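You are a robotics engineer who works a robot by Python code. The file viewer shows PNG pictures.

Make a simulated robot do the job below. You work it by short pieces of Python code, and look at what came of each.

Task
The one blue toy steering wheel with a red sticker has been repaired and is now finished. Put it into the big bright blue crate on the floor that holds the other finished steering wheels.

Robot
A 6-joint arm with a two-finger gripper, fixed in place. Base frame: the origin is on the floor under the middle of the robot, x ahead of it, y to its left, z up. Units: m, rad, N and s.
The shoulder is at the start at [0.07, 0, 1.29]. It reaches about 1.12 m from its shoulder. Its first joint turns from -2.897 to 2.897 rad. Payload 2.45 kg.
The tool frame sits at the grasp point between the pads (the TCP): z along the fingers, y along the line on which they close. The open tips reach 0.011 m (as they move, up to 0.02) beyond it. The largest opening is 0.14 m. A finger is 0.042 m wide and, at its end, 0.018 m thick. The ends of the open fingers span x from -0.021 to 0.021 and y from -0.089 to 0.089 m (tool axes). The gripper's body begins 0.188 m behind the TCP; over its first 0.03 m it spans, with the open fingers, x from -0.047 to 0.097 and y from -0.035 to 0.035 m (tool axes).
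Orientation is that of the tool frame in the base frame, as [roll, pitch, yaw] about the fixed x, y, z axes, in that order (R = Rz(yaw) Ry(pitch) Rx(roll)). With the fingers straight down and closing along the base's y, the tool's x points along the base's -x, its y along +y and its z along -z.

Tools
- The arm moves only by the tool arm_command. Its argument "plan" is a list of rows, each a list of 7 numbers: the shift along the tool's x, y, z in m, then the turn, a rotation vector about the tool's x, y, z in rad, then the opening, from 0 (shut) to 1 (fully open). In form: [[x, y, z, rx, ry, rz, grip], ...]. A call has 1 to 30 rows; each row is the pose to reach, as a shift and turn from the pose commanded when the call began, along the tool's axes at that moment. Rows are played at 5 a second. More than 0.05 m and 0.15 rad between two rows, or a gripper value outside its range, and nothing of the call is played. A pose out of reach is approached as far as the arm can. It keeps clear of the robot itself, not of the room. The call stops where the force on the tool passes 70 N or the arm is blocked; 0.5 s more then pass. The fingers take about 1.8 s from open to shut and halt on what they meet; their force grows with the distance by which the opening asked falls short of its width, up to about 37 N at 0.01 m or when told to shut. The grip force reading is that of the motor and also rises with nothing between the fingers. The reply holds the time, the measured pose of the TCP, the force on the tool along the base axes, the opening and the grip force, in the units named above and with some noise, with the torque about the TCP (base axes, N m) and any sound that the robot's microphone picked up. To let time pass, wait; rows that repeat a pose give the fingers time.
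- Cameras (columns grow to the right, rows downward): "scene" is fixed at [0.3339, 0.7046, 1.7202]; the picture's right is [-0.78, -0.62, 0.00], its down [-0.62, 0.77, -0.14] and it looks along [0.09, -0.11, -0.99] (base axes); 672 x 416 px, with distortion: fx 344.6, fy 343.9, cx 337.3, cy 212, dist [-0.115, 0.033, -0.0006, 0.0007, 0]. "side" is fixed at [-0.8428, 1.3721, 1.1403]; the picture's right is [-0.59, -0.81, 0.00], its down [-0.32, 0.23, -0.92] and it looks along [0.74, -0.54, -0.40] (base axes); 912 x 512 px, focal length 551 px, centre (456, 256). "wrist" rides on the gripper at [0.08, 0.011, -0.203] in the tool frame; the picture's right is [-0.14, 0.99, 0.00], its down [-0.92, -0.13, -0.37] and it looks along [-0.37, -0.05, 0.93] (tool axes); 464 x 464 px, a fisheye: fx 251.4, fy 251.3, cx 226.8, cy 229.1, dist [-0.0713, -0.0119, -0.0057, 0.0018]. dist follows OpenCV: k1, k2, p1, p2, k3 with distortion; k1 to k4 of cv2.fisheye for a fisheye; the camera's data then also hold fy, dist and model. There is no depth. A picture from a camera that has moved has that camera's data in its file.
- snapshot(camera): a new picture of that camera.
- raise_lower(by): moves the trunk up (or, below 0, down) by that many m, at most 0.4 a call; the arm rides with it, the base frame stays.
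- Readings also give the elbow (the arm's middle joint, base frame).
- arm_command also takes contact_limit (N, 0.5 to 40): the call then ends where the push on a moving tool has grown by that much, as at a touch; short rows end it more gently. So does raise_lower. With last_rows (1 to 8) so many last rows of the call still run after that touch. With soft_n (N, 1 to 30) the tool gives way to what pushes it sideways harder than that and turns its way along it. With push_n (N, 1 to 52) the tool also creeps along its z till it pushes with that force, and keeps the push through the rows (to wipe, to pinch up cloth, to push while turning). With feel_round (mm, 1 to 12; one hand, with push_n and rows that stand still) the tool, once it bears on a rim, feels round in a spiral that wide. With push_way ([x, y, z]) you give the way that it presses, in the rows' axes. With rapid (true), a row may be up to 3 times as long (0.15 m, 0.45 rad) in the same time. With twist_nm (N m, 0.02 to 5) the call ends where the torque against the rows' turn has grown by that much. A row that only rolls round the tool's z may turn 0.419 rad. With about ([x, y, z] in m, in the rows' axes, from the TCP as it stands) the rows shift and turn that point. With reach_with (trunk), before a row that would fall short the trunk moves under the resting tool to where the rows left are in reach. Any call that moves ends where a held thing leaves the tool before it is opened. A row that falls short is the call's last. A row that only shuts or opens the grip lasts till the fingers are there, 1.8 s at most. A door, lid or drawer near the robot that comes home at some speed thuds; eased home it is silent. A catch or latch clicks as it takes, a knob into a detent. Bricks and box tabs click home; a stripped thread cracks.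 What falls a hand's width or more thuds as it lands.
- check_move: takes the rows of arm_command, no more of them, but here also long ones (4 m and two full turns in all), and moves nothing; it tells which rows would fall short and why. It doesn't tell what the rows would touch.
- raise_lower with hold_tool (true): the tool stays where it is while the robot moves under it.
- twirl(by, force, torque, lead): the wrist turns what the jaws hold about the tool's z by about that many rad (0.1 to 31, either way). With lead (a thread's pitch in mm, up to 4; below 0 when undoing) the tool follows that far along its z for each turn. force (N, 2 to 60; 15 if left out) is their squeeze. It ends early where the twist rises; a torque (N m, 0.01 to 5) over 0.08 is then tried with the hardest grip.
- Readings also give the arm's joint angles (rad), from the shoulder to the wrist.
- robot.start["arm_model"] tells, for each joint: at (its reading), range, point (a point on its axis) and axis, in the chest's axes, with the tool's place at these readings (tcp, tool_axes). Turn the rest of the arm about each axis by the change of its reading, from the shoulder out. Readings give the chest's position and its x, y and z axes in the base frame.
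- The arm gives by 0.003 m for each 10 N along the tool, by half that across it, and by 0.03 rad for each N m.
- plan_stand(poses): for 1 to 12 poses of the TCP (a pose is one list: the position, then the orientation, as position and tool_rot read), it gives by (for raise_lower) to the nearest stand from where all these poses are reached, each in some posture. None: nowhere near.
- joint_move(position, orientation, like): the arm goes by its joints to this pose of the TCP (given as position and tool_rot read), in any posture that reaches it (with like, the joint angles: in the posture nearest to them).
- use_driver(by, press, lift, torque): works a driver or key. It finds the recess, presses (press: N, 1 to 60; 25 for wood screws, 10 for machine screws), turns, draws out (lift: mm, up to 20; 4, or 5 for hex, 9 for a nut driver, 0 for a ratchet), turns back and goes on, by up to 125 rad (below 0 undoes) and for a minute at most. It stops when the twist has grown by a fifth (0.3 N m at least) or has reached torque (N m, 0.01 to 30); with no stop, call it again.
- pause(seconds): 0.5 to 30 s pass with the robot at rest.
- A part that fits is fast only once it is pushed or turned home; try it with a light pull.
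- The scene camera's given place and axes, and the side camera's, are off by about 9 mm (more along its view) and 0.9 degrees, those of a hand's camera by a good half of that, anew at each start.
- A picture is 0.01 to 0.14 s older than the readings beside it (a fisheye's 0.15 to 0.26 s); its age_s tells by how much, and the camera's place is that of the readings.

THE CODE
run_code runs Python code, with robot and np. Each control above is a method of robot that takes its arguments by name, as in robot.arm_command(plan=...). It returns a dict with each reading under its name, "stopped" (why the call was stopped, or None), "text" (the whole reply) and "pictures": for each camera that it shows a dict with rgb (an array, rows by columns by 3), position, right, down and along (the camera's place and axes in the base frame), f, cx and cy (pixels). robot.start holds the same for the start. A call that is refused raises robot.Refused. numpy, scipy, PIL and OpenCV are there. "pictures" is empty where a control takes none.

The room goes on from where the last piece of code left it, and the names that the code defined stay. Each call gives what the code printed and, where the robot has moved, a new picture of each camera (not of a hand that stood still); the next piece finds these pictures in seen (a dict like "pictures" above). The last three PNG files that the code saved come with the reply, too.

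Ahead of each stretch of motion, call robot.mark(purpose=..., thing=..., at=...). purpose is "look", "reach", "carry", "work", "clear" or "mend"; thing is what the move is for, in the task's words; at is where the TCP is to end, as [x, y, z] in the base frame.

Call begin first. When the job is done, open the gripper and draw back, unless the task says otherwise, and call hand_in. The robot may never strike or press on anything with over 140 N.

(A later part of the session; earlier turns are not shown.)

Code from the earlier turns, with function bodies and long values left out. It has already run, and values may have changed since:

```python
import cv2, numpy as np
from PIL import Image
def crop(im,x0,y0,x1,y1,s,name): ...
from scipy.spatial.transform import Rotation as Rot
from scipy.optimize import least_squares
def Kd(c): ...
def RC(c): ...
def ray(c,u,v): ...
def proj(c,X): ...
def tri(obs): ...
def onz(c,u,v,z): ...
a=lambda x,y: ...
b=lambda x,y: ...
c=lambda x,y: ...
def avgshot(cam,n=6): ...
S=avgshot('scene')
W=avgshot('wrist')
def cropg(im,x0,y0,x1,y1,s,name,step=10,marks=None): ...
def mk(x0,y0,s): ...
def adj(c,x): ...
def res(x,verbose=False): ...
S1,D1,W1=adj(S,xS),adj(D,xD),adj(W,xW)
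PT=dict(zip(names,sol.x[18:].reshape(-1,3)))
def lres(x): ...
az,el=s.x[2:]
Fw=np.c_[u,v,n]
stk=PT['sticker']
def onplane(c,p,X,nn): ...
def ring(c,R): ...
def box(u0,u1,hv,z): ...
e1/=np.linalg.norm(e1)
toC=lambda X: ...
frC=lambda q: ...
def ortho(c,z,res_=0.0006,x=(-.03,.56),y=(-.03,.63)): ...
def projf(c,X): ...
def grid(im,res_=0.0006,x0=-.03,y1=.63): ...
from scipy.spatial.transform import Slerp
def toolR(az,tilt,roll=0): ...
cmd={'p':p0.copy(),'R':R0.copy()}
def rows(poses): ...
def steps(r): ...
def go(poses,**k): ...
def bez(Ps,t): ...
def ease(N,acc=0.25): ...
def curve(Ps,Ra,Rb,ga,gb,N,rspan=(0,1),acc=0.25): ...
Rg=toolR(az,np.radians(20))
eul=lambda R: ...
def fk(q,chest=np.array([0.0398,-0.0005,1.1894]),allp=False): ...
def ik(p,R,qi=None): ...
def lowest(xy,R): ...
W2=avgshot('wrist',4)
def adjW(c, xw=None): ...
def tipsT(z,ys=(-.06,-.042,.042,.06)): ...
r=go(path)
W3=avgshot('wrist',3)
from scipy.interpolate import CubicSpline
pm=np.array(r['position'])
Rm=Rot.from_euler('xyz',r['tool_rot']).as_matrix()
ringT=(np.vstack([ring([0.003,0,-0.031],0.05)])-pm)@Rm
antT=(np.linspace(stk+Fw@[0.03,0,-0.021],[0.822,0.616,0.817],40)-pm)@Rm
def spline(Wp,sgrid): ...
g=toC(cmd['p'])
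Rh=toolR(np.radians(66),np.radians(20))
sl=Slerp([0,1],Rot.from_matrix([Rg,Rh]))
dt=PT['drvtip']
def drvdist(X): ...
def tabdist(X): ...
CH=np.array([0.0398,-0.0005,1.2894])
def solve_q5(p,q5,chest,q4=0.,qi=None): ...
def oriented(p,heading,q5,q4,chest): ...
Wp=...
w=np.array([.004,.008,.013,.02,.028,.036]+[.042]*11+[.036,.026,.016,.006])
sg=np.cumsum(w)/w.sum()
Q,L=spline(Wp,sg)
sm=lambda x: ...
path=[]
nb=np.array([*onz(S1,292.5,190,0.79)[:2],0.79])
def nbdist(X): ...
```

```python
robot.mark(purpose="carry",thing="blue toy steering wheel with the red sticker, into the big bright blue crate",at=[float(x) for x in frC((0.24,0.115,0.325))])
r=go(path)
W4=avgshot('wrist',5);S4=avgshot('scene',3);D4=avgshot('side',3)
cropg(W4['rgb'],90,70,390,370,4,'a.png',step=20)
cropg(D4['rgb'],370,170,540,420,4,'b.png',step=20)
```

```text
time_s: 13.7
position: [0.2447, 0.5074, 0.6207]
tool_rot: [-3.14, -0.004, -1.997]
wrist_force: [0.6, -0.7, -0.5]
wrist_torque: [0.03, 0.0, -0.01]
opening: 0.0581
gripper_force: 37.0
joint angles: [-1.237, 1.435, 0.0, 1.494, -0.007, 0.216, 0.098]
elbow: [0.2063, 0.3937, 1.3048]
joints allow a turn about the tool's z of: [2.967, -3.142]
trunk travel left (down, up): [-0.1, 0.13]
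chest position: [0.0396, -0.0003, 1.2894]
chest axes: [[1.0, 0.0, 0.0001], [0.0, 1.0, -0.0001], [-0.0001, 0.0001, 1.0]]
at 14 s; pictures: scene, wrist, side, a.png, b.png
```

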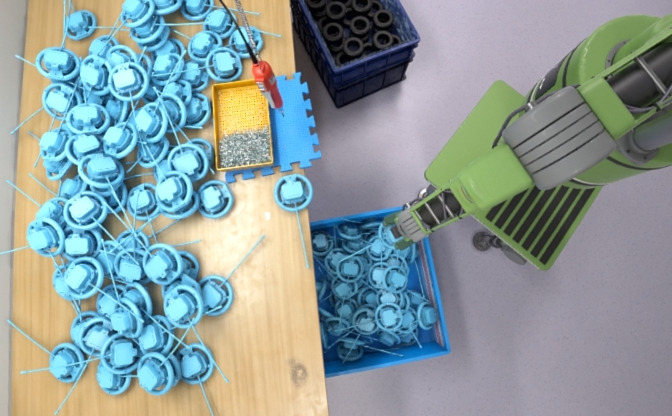

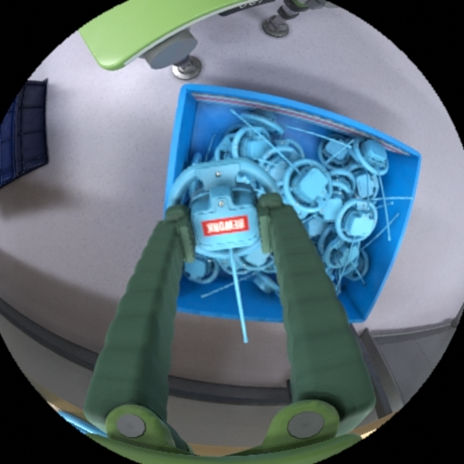

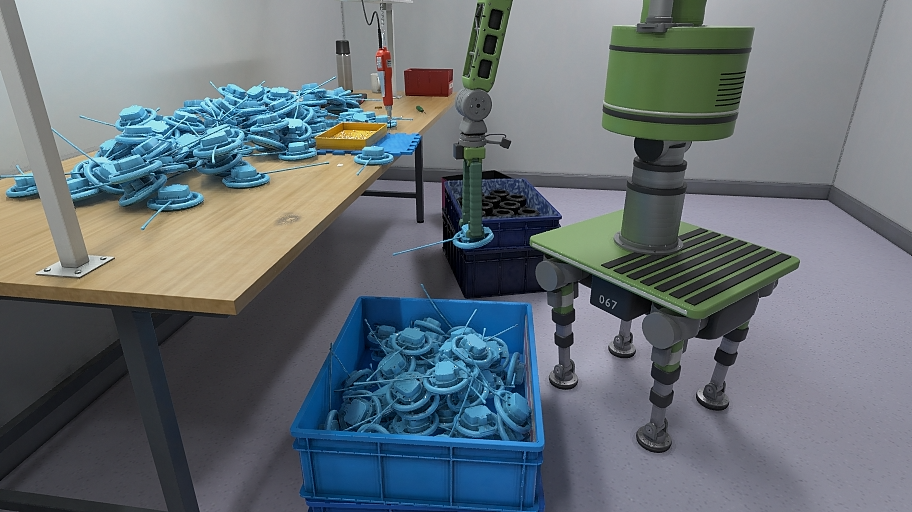

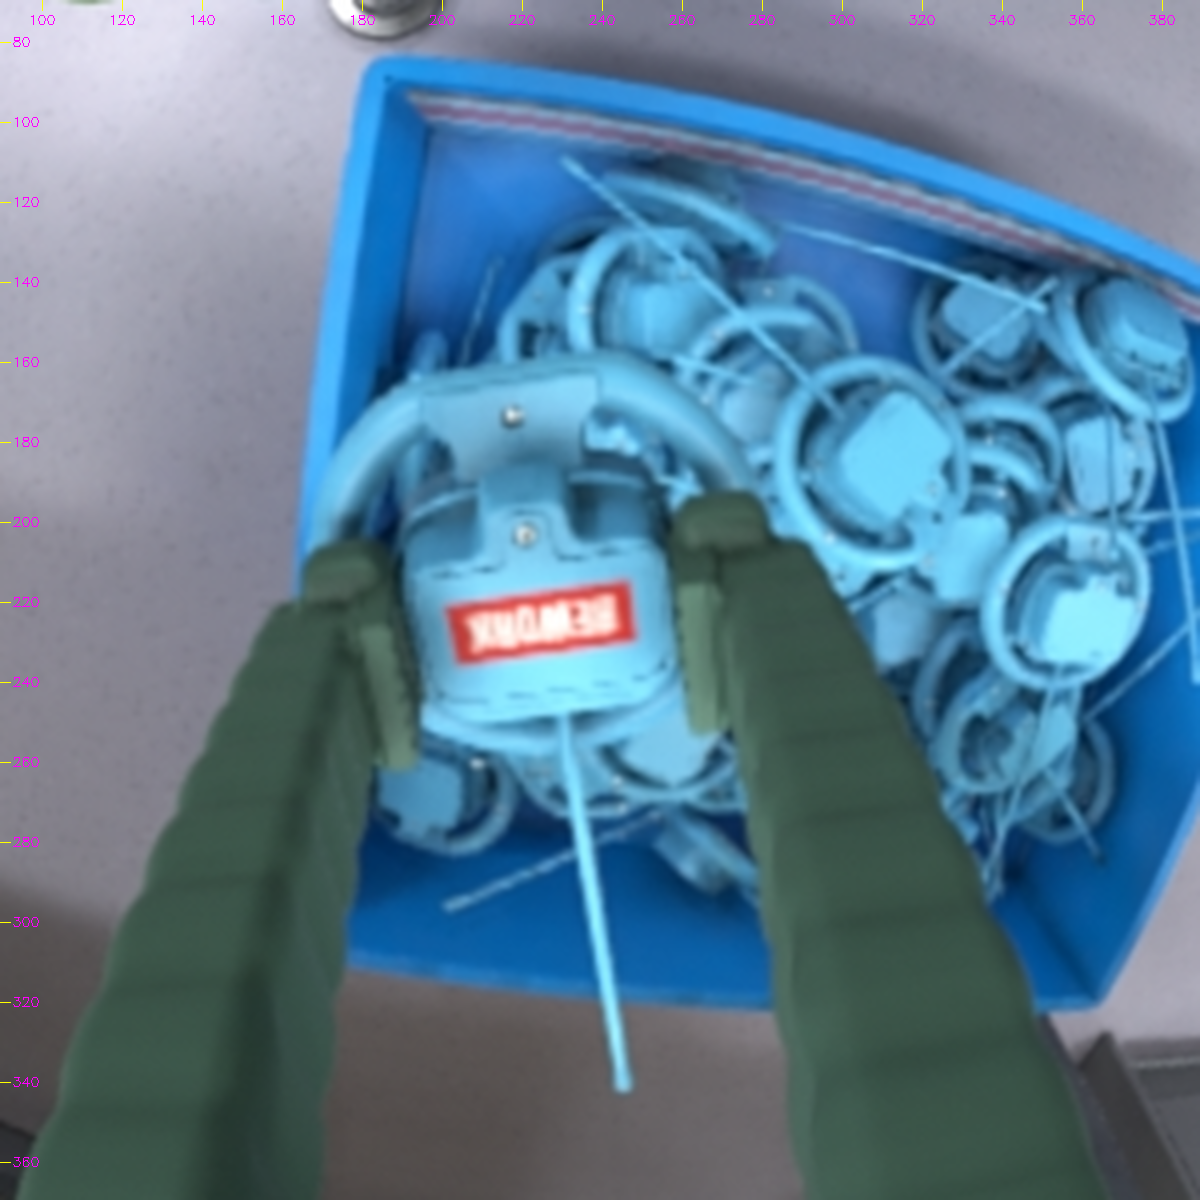

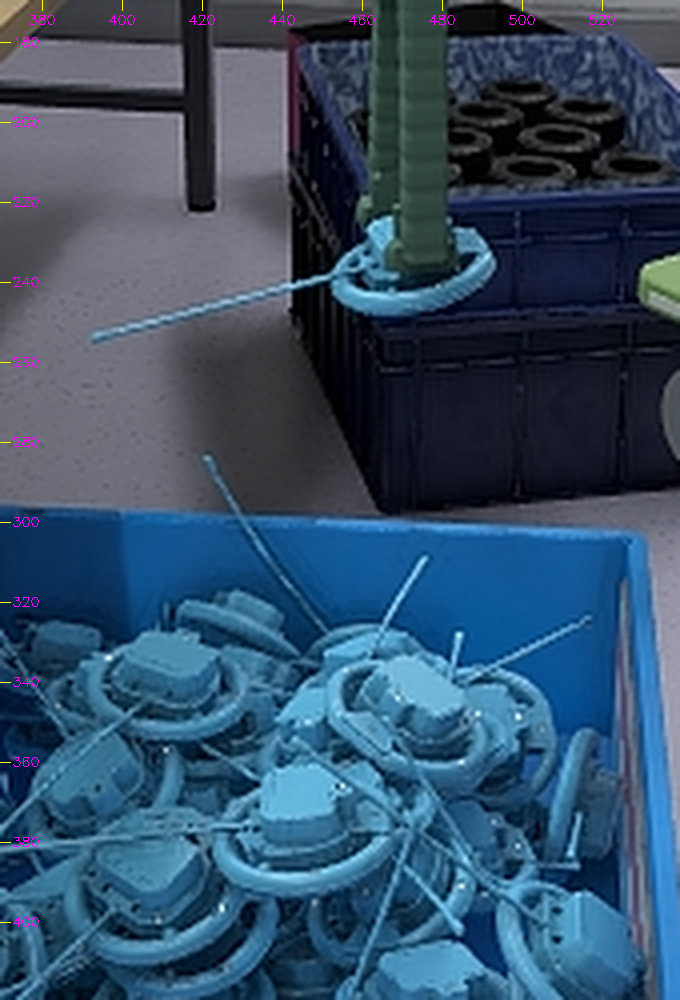

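```python
W2a,W3a,W4a=adjW(W2),adjW(W3),adjW(W4)
cropg(W['rgb'],205,125,305,225,11,'a.png')
cropg(S['rgb'],310,212,410,292,12,'b.png')
cropg(W3['rgb'],292,35,392,125,11,'c.png')
```

```text
at 14 s; pictures: a.png, b.png, c.png
```

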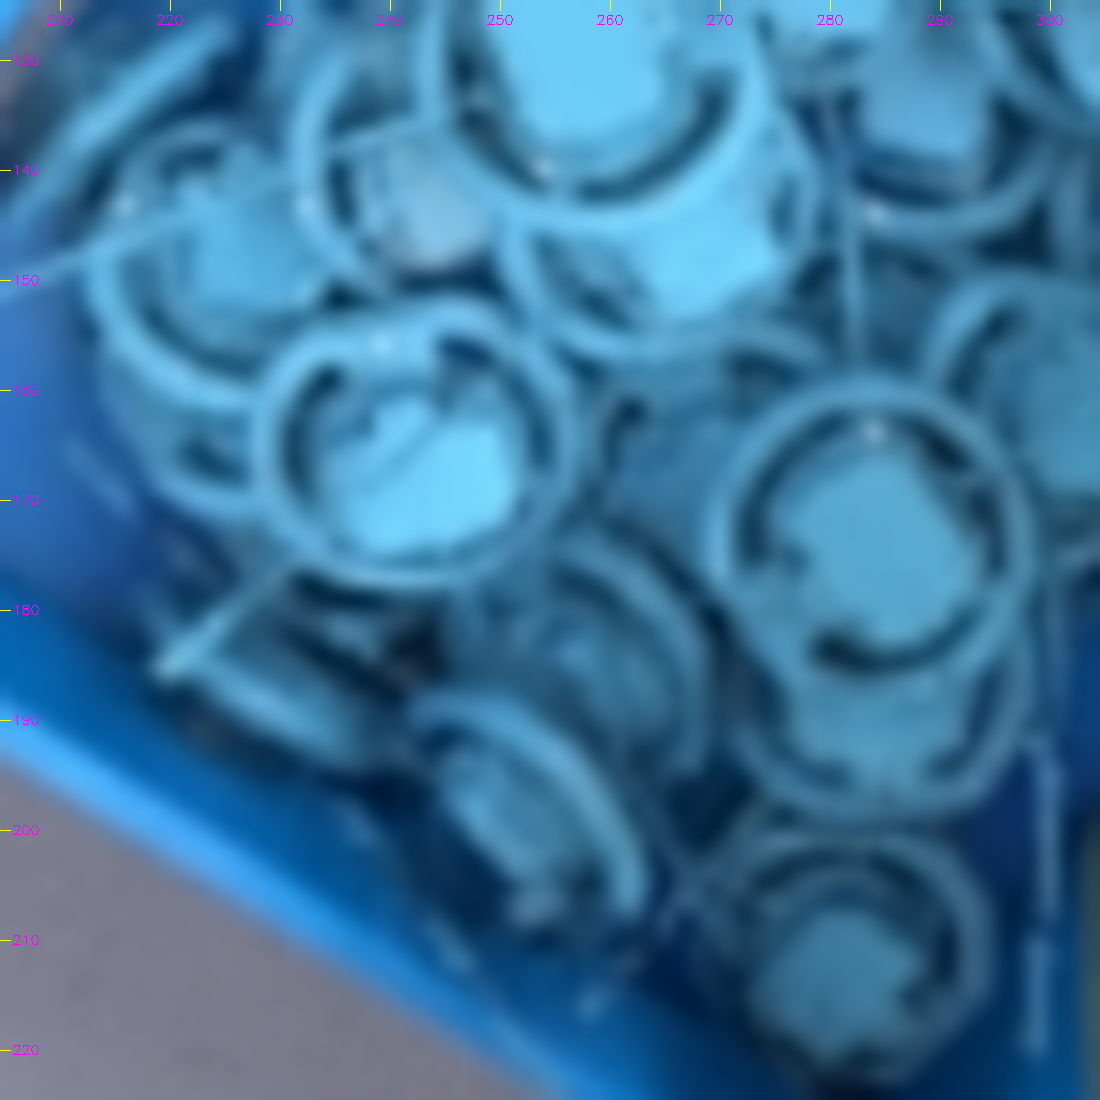

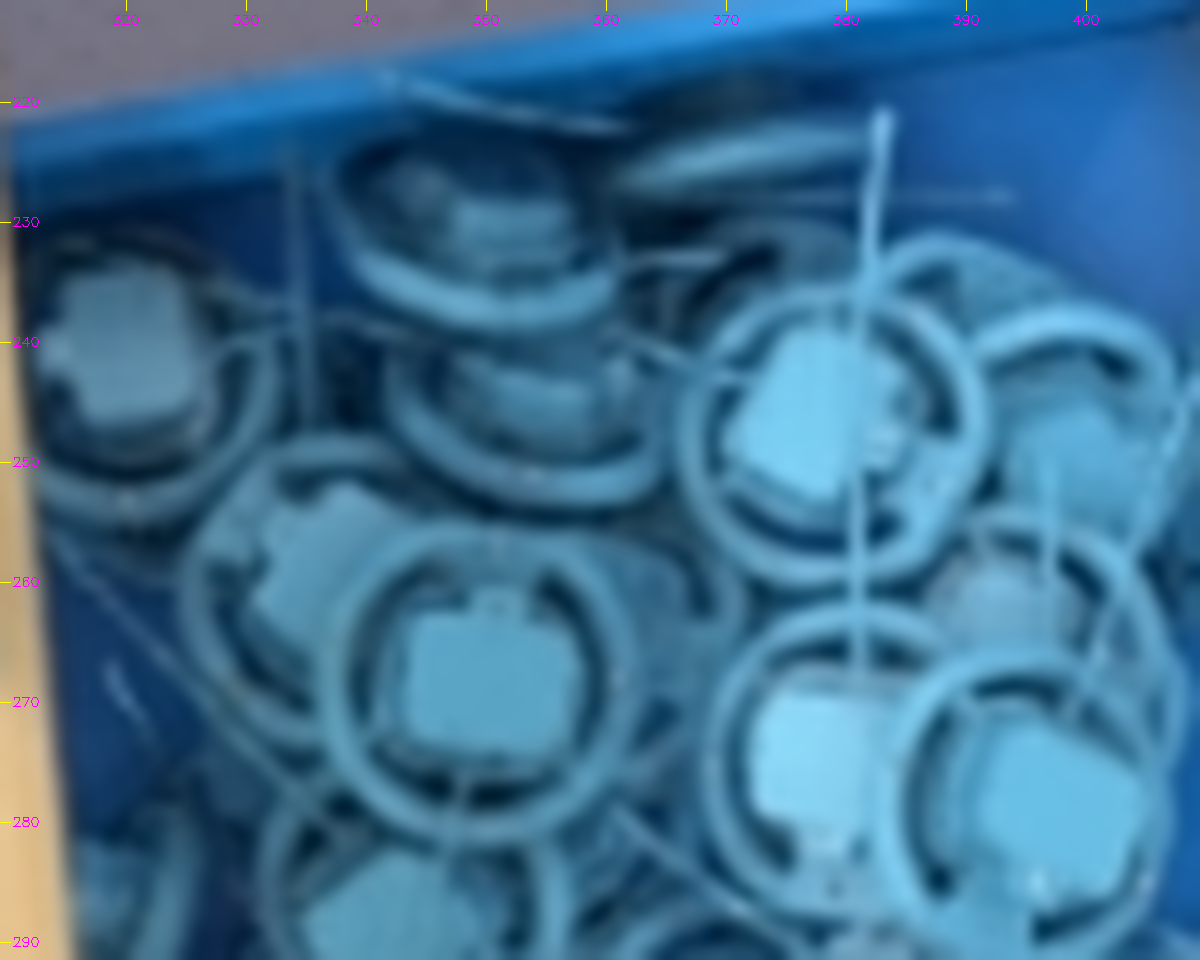

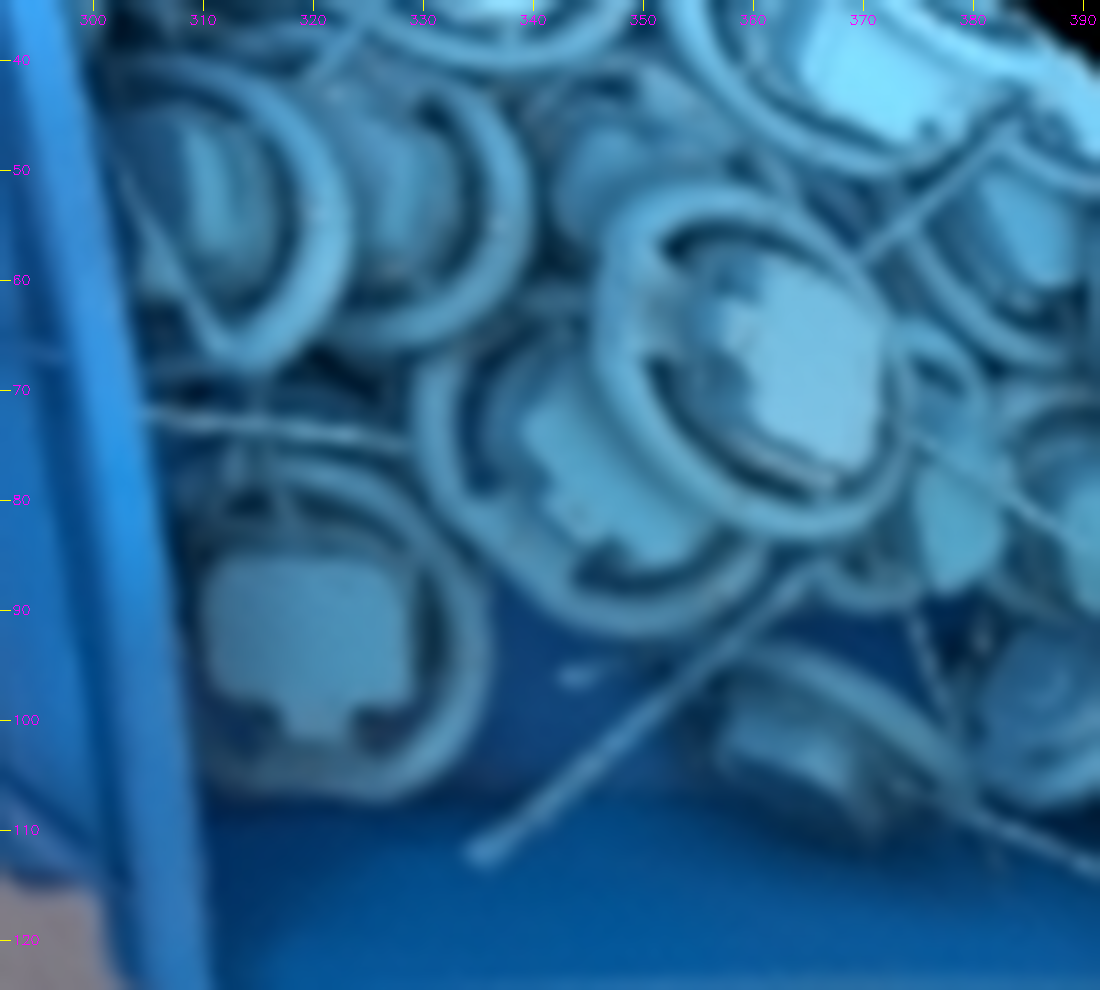

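```python
def orth(c,z,rs,x,y):
    A,B=np.meshgrid(np.arange(*x,rs),np.arange(y[1],y[0],-rs))
    X=frC(np.c_[A.ravel(),B.ravel(),np.full(A.size,z)]);uv=projf(c,X).astype(np.float32)
    g_=c['rgb'].astype(np.float32)[...,:2].mean(2)
    return cv2.remap(g_,uv[:,0].reshape(A.shape),uv[:,1].reshape(A.shape),cv2.INTER_CUBIC)
rs=0.002;xr=(0,.52);yr=(0,.40);zs=np.arange(0.14,0.40,0.004);cost=[]
def ncc(a_,b_,s=3.5):
    f=lambda m:cv2.GaussianBlur(m,(0,0),s)
    ma,mb=f(a_),f(b_);return (f(a_*b_)-ma*mb)/np.sqrt((f(a_*a_)-ma*ma+8)*(f(b_*b_)-mb*mb+8))
for z in zs:
    I=[cv2.GaussianBlur(orth(c_,z,rs,xr,yr),(0,0),.8) for c_ in(S1,W1,W2a,W3a)]
    cost.append(ncc(I[0],I[1])+.7*ncc(I[0],I[2])+.7*ncc(I[0],I[3])+.7*ncc(I[1],I[2])+.7*ncc(I[1],I[3]))
cost=np.array(cost);Z=zs[cost.argmax(0)]
col=cv2.applyColorMap(((Z-.14)/.26*255).astype(np.uint8),cv2.COLORMAP_TURBO)[...,::-1]
col=cv2.resize(col,None,fx=4,fy=4,interpolation=cv2.INTER_NEAREST).copy()
for t in np.arange(0.02,.52,.03):
    for q in np.arange(0.02,.39,.03):
        i,j=int((yr[1]-q)/rs),int(t/rs);cv2.putText(col,'%d'%round(np.median(Z[max(i-1,0):i+2,j-1:j+2])*100),(j*4-10,i*4+5),0,.5,(0,0,0),1)
Image.fromarray(grid(col,rs/4,0,yr[1])).save('a.png')
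Image.fromarray(grid(ortho(W1,0.28,rs/4,xr,yr),rs/4,0,yr[1])).save('b.png')
```

```text
at 14 s; pictures: a.png, b.png
```

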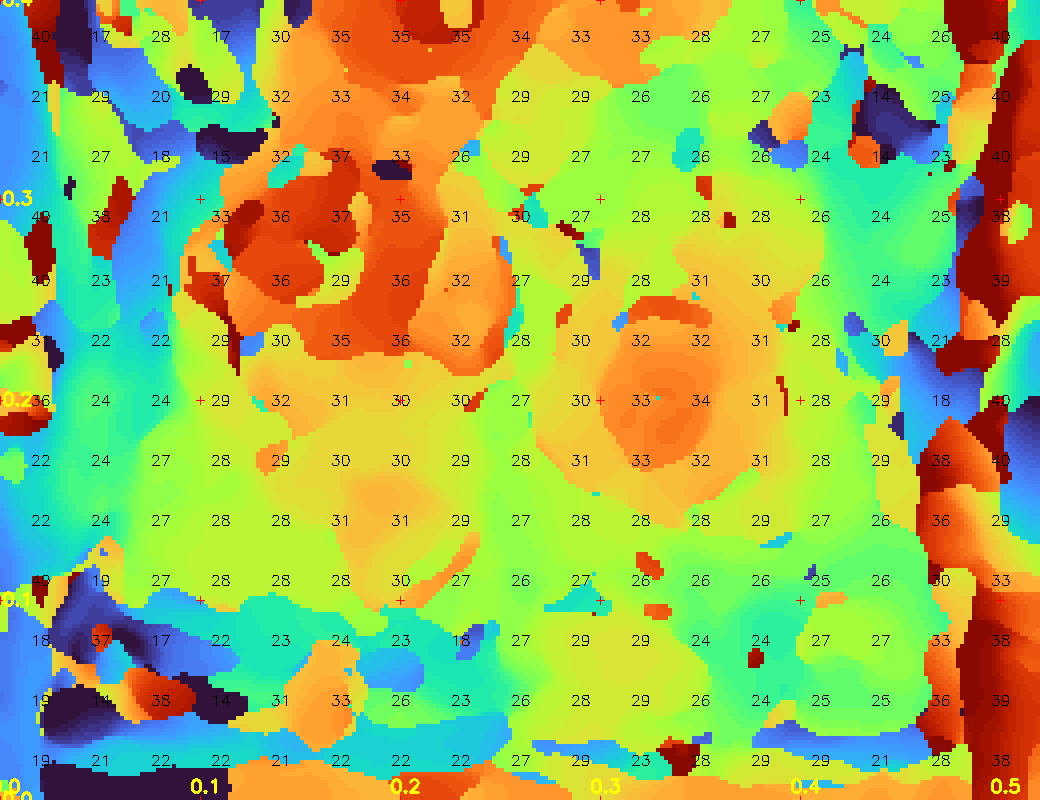

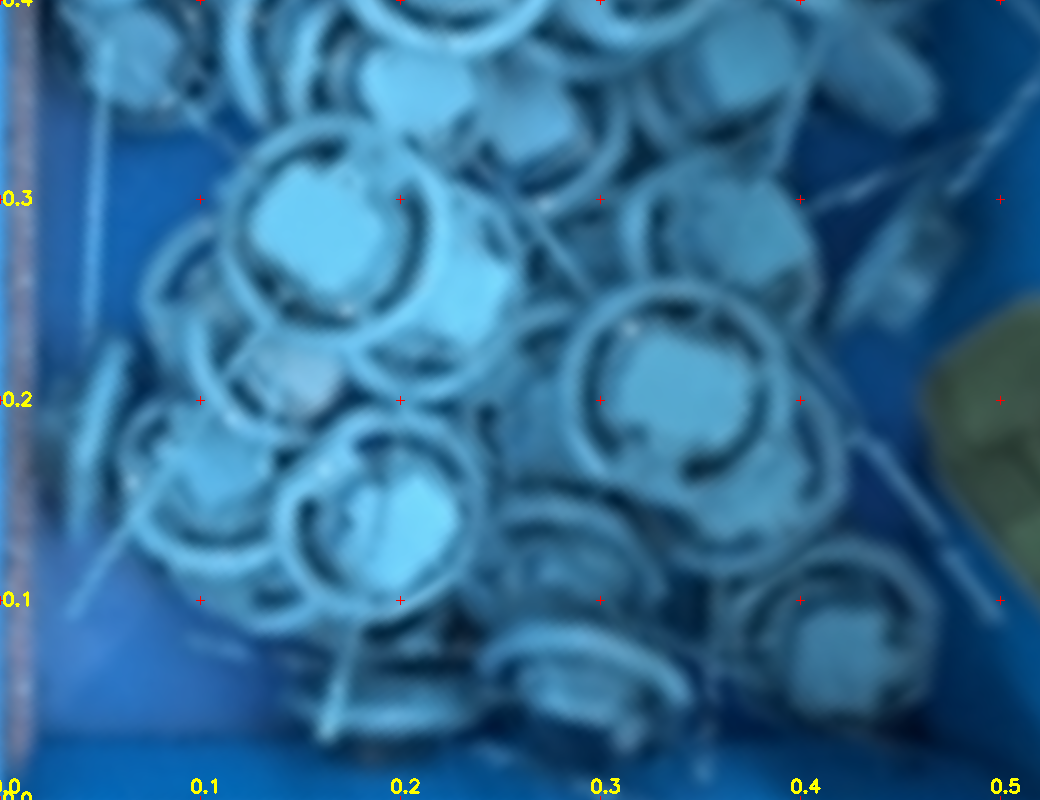

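```python
wa=mk(205,125,11);sb=mk(310,212,12);wc=mk(292,35,11);w4=mk(90,70,4);dd=mk(325,275,6)
T={'I rod tip':[(W1,wa(1035,1045)),(W3a,wc(480,855)),(W4a,w4(447,908)),(D1,dd(243,270))],
'G rod tip':[(W1,wa(165,668)),(S1,sb(883,115)),(D1,dd(908,207))],
'wall rod tip':[(S1,sb(380,75)),(W3a,wc(228,352)),(D1,dd(580,58))],
'H top':[(W1,wa(435,492)),(S1,sb(795,415))],
'M ring top':[(S1,sb(490,310)),(W3a,wc(325,235)),(W1,wa(560,752))],
'L ring top':[(S1,sb(535,478)),(W3a,wc(505,215)),(W1,wa(650,610))],
'B spoke':[(S1,sb(497,545)),(W3a,wc(620,295)),(W1,wa(760,640))]}
for k,v in T.items():
    X,e=tri(v);print(k,toC(X).round(3),e)
CL=CH-[0,0,.1]
for c_ in[(0.265,0.12,0.35),(0.265,0.12,0.335),(0.265,0.12,0.32),(0.265,0.12,0.31)]:
    for q5 in(.2,.12):
        q,t,e=solve_q5(frC(c_),q5,CL);R=oriented(frC(c_),np.radians(45),q5,0,CL)
        A=toC(frC(c_)+antT@R.T);B=toC(frC(c_)+ringT@R.T)
        print(c_,q.round(3),round(t,1),'tip',A[-1].round(3),'ring c',B.mean(0).round(3),'z',B[:,2].min().round(3),B[:,2].max().round(3))
```

```text
I rod tip [0.487 0.094 0.305] [array([-0. ,  0.4]), array([-0.2,  0.6]), array([ 1.3, -0.7]), array([ 0.3, -0.3])]
G rod tip [0.16  0.04  0.324] [array([0. , 0.6]), array([0.2, 0.3]), array([0.1, 0.2])]
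wall rod tip [0.329 0.005 0.385] [array([0.2, 0.7]), array([-1. ,  0.1]), array([ 0. , -0.5])]
H top [0.205 0.133 0.28 ] [array([-0.1,  0.1]), array([-0. ,  0.1])]
M ring top [0.299 0.081 0.273] [array([0.8, 0.8]), array([-1.5, -1.3]), array([1.5, 1.3])]
L ring top [0.294 0.14  0.273] [array([1.1, 0.4]), array([-0.8, -0.2]), array([1. , 0.7])]
B spoke [0.316 0.157 0.31 ] [array([ 0.1, -0.4]), array([0.2, 0.5]), array([ 0. , -0.5])]
(0.265, 0.12, 0.35) [-1.203  1.944  0.     0.793  0.     0.2    0.   ] 11.8 tip [0.485 0.107 0.325] ring c [0.267 0.124 0.316] z 0.311 0.32
(0.265, 0.12, 0.35) [-1.203  1.931  0.     0.848  0.     0.12   0.   ] 13.9 tip [0.486 0.106 0.332] ring c [0.268 0.124 0.316] z 0.31 0.321
(0.265, 0.12, 0.335) [-1.203  1.996  0.     0.725  0.     0.2    0.   ] 12.7 tip [0.485 0.106 0.313] ring c [0.267 0.124 0.301] z 0.296 0.306
(0.265, 0.12, 0.335) [-1.203  1.982  0.     0.782  0.     0.12   0.   ] 14.8 tip [0.486 0.106 0.32 ] ring c [0.268 0.125 0.301] z 0.295 0.307
(0.265, 0.12, 0.32) [-1.203  2.053  0.     0.649  0.     0.2    0.   ] 13.8 tip [0.486 0.106 0.302] ring c [0.268 0.124 0.286] z 0.28 0.291
(0.265, 0.12, 0.32) [-1.203  2.037  0.     0.708  0.     0.12   0.   ] 15.8 tip [0.486 0.106 0.309] ring c [0.269 0.125 0.286] z 0.279 0.293
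(0.265, 0.12, 0.31) [-1.203  2.094  0.     0.592  0.     0.2    0.   ] 14.6 tip [0.486 0.106 0.295] ring c [0.268 0.124 0.276] z 0.27 0.282
(0.265, 0.12, 0.31) [-1.203  2.077  0.     0.654  0.     0.12   0.   ] 16.6 tip [0.486 0.105 0.302] ring c [0.269 0.125 0.276] z 0.269 0.283
at 14 s; pictures: none, as the robot has not moved
```

```python
r=robot.raise_lower(by=-0.1);print(r['text'])
CL=np.array(r['chest position'])
cmd['p']=cmd['p']+[0,0,CL[2]-CH[2]]
print('cmd-meas',cmd['p']-np.array(r['position']))
tgt=frC((0.252,0.108,0.355));hd=np.radians(38)
Rp=oriented(frC((0.252,0.108,0.33)),hd,0.15,0,CL)
path=curve([cmd['p'],cmd['p']+[0,0,-0.04]+0.02*e1,tgt+[0,0,0.07],tgt],cmd['R'],Rp,0.3,0.3,10,rspan=(0,0.92),acc=0.35)
for p,R,_ in path: print(toC(p).round(3),toC(p+antT[-1]@R.T).round(3),ik(p,R)[0].round(2))
print(steps(rows(path)))
down=[(frC((0.252,0.108,z)),Rp,0.3) for z in np.arange(0.345,0.30,-0.005)]
chk=robot.check_move(plan=rows(path+down))['text'];print(chk)
```

```text
time_s: 15.4
position: [0.2461, 0.5063, 0.5209]
tool_rot: [-3.14, -0.006, -1.997]
wrist_force: [-0.5, 1.0, -0.2]
wrist_torque: [-0.02, 0.01, 0.04]
opening: 0.0581
gripper_force: 36.4
joint angles: [-1.236, 1.433, 0.0, 1.496, -0.003, 0.218, 0.094]
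elbow: [0.2057, 0.3918, 1.2087]
trunk travel left (down, up): [0.0, 0.23]
chest position: [0.0397, 0.0009, 1.1911]
chest axes: [[1.0, 0.0, -0.0001], [0.0, 1.0, -0.0001], [0.0001, 0.0001, 1.0]]
cmd-meas [ 0.00101609 -0.00045036  0.0008    ]
[0.177 0.105 0.518] [0.38  0.165 0.453] [-1.23  1.44  0.    1.49  0.01  0.21  0.09]
[0.183 0.105 0.508] [0.389 0.158 0.445] [-1.23  1.46  0.    1.47  0.02  0.19  0.1 ]
[0.194 0.105 0.491] [0.405 0.147 0.434] [-1.22  1.51  0.    1.42  0.05  0.18  0.13]
[0.21  0.106 0.467] [0.425 0.131 0.417] [-1.21  1.57  0.    1.34  0.08  0.15  0.17]
[0.225 0.107 0.443] [0.443 0.115 0.4  ] [-1.2   1.63  0.    1.26  0.1   0.13  0.22]
[0.238 0.107 0.418] [0.457 0.098 0.382] [-1.19  1.71  0.    1.17  0.1   0.11  0.3 ]
[0.247 0.108 0.391] [0.466 0.081 0.361] [-1.19  1.78  0.    1.07  0.06  0.1   0.41]
[0.251 0.108 0.371] [0.468 0.069 0.346] [-1.19  1.84  0.    1.    0.    0.08  0.53]
[0.252 0.108 0.359] [0.469 0.069 0.334] [-1.19  1.88  0.    0.95 -0.    0.1   0.54]
[0.252 0.108 0.355] [0.469 0.069 0.33 ] [-1.19  1.89  0.    0.93 -0.    0.1   0.54]
(array([0.004, 0.012, 0.02 , 0.028, 0.028, 0.028, 0.028, 0.02 , 0.012,
       0.004]), array([0.013, 0.039, 0.064, 0.09 , 0.09 , 0.09 , 0.09 , 0.064, 0.004,
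       0.   ]))
would fall short: row 19 (row 19: joint 2 at its end (1 is at the shoulder); short by 0.007 m and 0.0 rad; no clear posture reaches the last pose from here; with reach_with the robot looks for a place from which the rows are in reach)
at 15 s; pictures: scene, wrist, side
```

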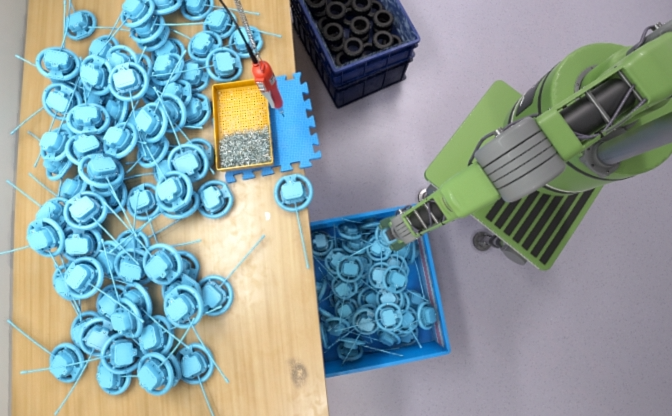

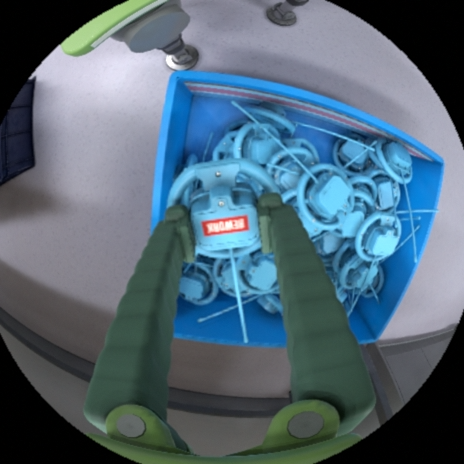

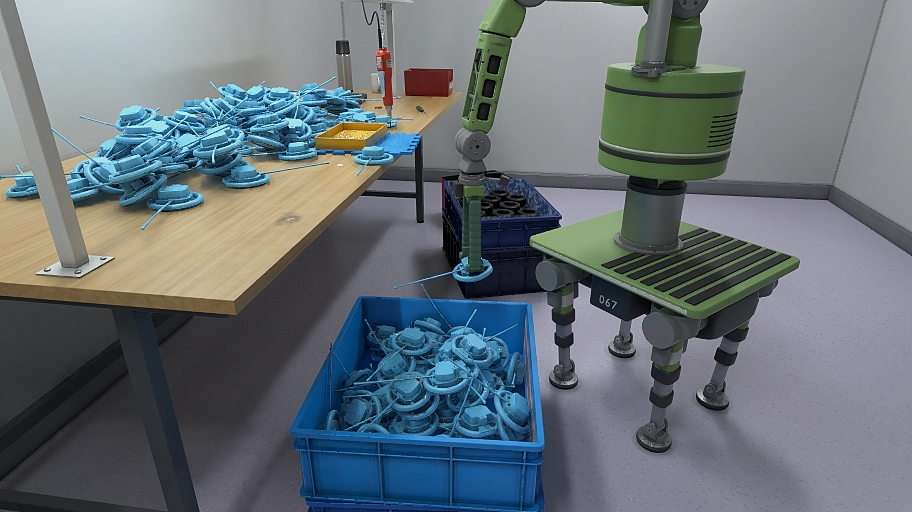

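```python
ss=ease(10,0.35)
path=[(p,oriented(p,np.radians(66)+(hd-np.radians(66))*min(1,s/0.92),0.215-0.065*s,0,CL),0.3) for (p,_,_),s in zip(path,ss)]
print(steps(rows(path)));chk=robot.check_move(plan=rows(path))['text'];print(chk)
assert 'every row' in chk
r=go(path)
W5=avgshot('wrist',4);D5=avgshot('side',4);S5=avgshot('scene',3)
cropg(W5['rgb'],90,70,390,370,4,'a.png',step=20)
cropg(D5['rgb'],350,265,510,385,7,'b.png')
cropg(S5['rgb'],305,195,425,295,9,'c.png')
```

```text
(array([0.004, 0.012, 0.02 , 0.028, 0.028, 0.028, 0.028, 0.02 , 0.012,
       0.004]), array([0.012, 0.036, 0.061, 0.087, 0.088, 0.088, 0.089, 0.064, 0.014,
       0.004]))
every row is in reach
time_s: 17.8
position: [0.295, 0.5672, 0.3531]
tool_rot: [3.046, 0.165, -2.5]
wrist_force: [0.1, 0.3, -1.3]
wrist_torque: [0.03, 0.03, -0.02]
opening: 0.0581
gripper_force: 36.6
joint angles: [-1.196, 1.913, 0.0, 0.874, -0.017, 0.161, 0.56]
elbow: [0.2064, 0.3484, 1.0141]
joints allow a turn about the tool's z of: [2.443, -3.491]
trunk travel left (down, up): [0.0, 0.23]
chest position: [0.0397, 0.0007, 1.191]
chest axes: [[1.0, 0.0, -0.0001], [0.0, 1.0, 0.0], [0.0001, 0.0, 1.0]]
at 18 s; pictures: scene, wrist, side, a.png, b.png, c.png
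```

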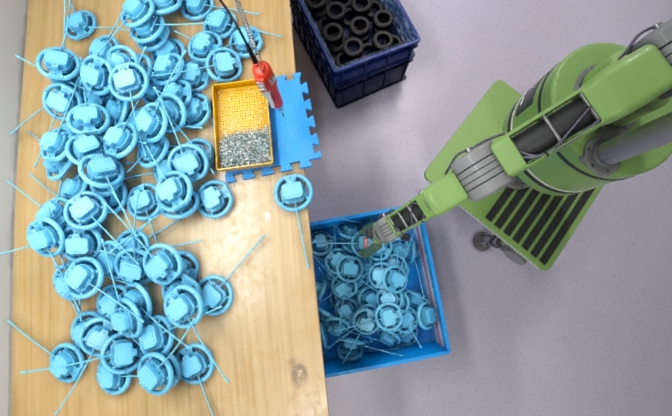

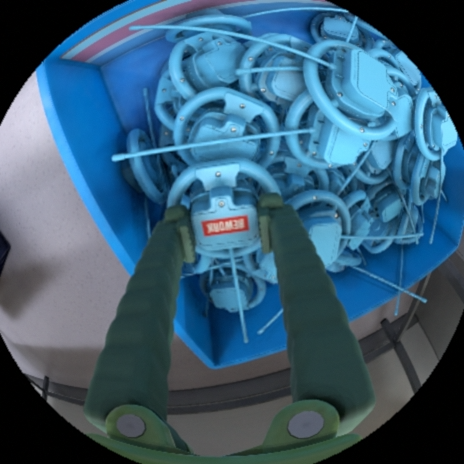

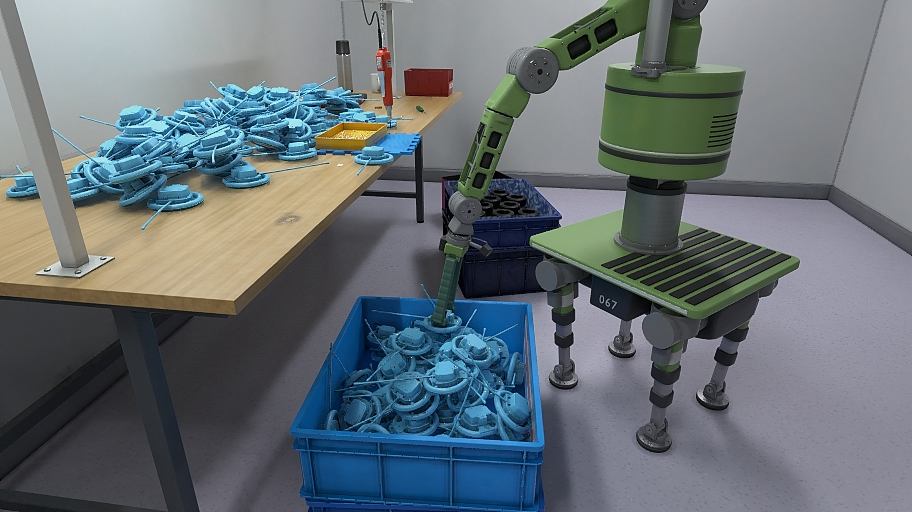

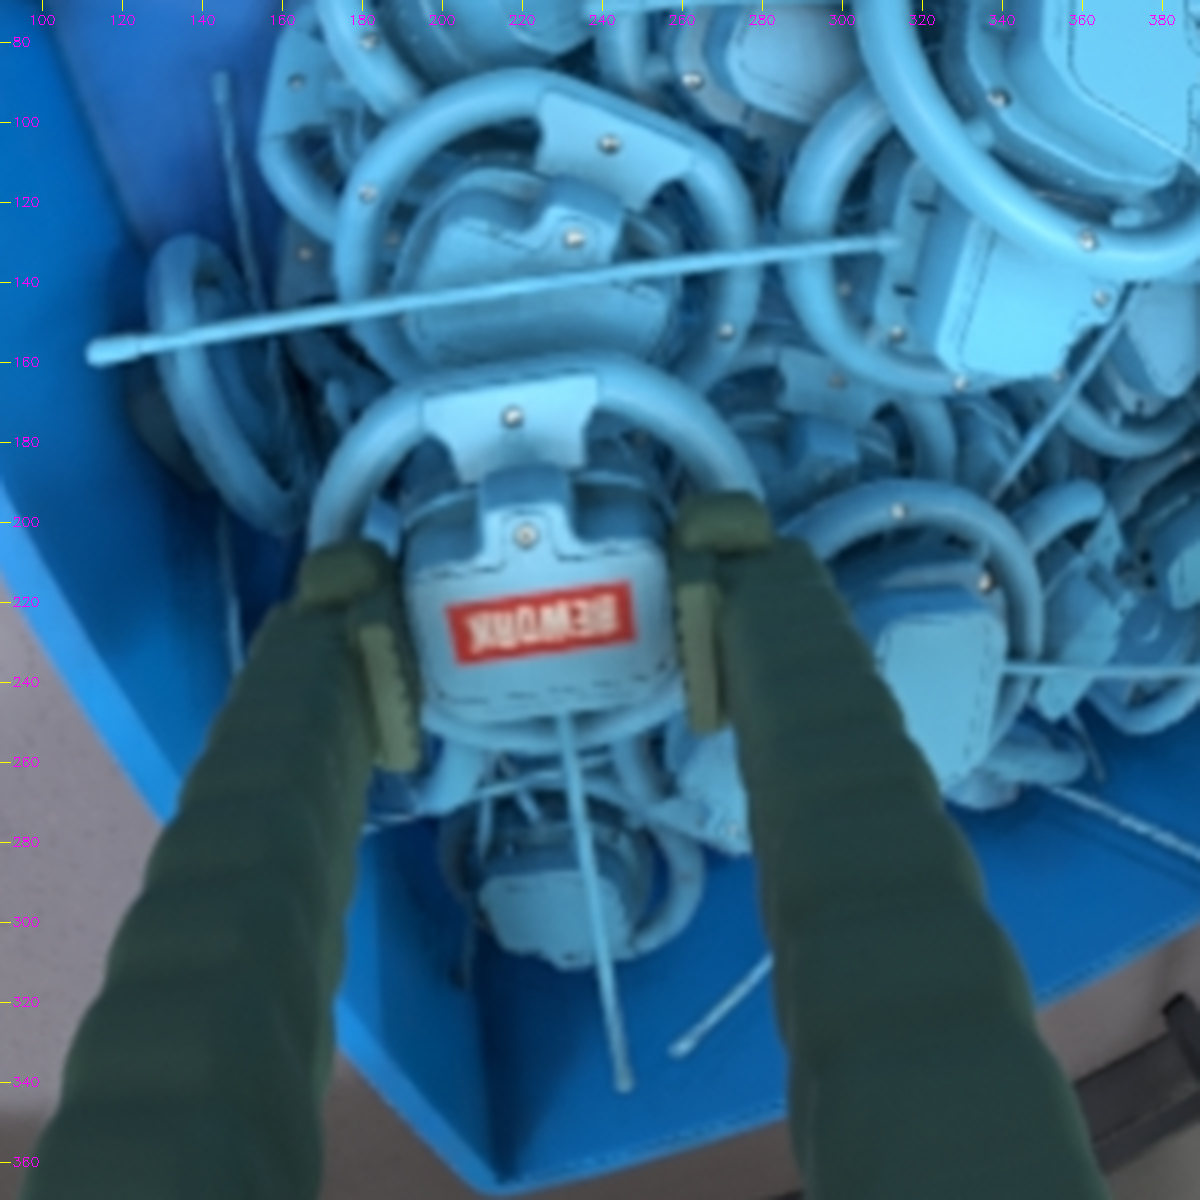

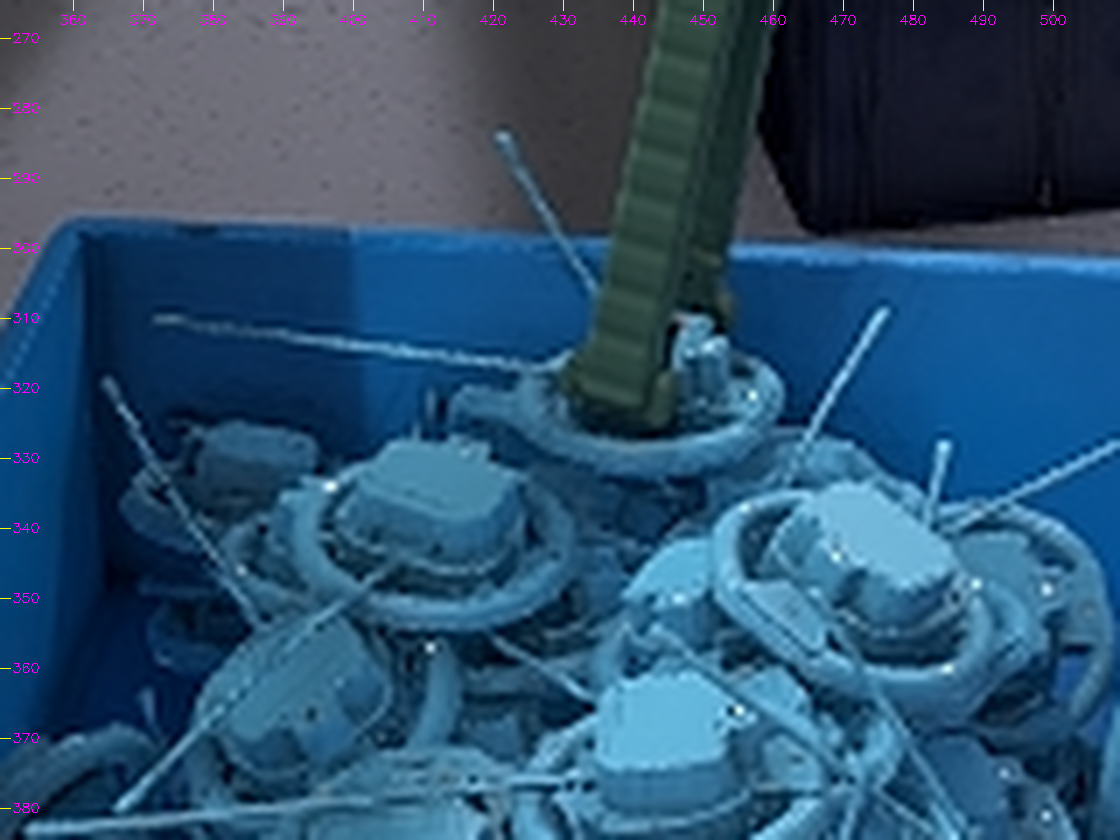

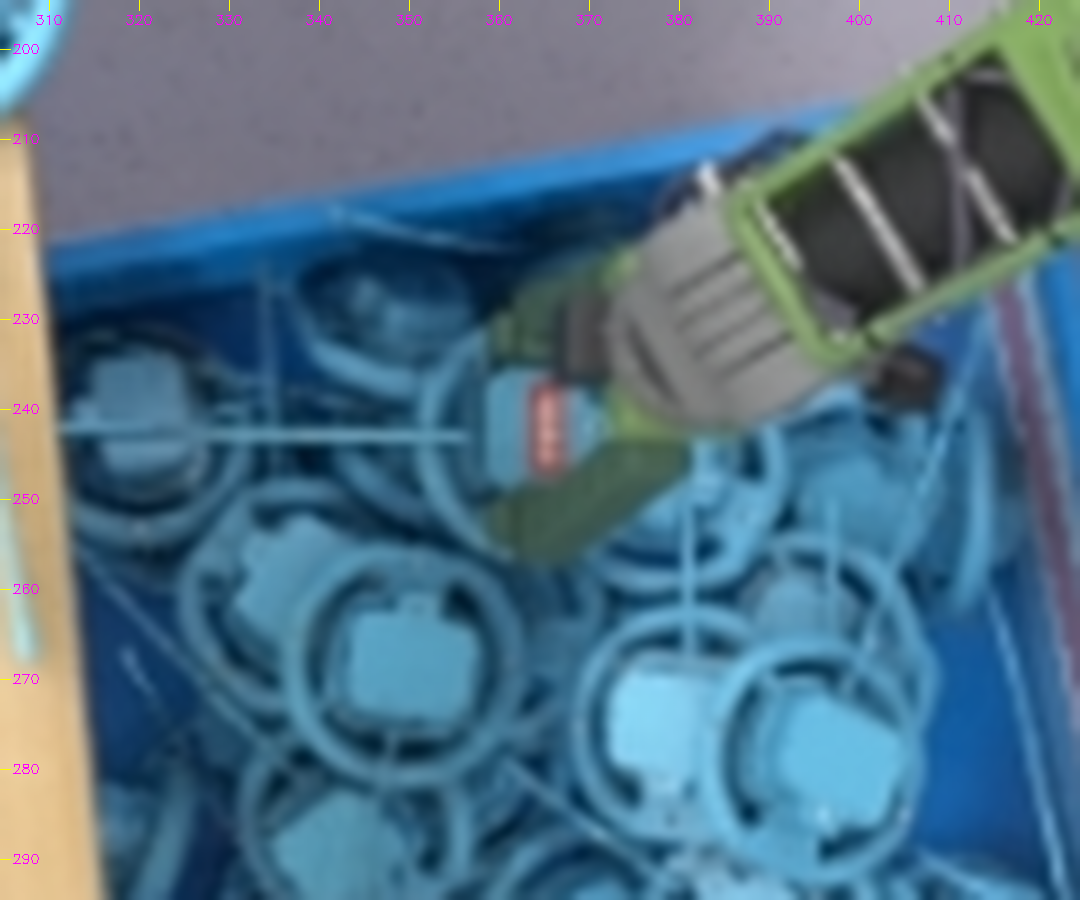

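```python
down=[]
for z in np.arange(0.3525,0.308,-0.002):
    f=min(1,(0.355-z)/0.015);p=frC((0.252+0.003*f,0.108+0.003*f,z))
    down.append((p,oriented(p,hd,0.15-0.04*(0.355-z)/0.046,0,CL),0.3))
print(len(down),robot.check_move(plan=rows(down))['text'])
r=go(down,contact_limit=3)
print(toC(r['position']))
W6=avgshot('wrist',3);D6=avgshot('side',3)
cropg(W6['rgb'],90,70,390,370,4,'a.png',step=20)
cropg(D6['rgb'],350,265,510,385,7,'b.png')
```

```text
23 every row is in reach
time_s: 19.5
position: [0.2941, 0.5691, 0.3455]
tool_rot: [3.036, 0.182, -2.499]
wrist_force: [0.4, 0.6, -0.5]
wrist_torque: [-0.04, 0.01, 0.03]
opening: 0.0581
gripper_force: 37.1
joint angles: [-1.197, 1.939, 0.0, 0.848, -0.03, 0.145, 0.574]
elbow: [0.206, 0.3494, 1.004]
joints allow a turn about the tool's z of: [2.443, -3.665]
trunk travel left (down, up): [-0.001, 0.229]
chest position: [0.0396, 0.0008, 1.191]
chest axes: [[1.0, 0.0, 0.0], [0.0, 1.0, 0.0], [0.0, 0.0, 1.0]]
stopped in row 6: the force on the tool changed by as much as was asked; the commanded pose now lies on the row's line, as far along as the tool got
[0.25357258 0.11086905 0.3455    ]
at 20 s; pictures: scene, wrist, side, a.png, b.png
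```

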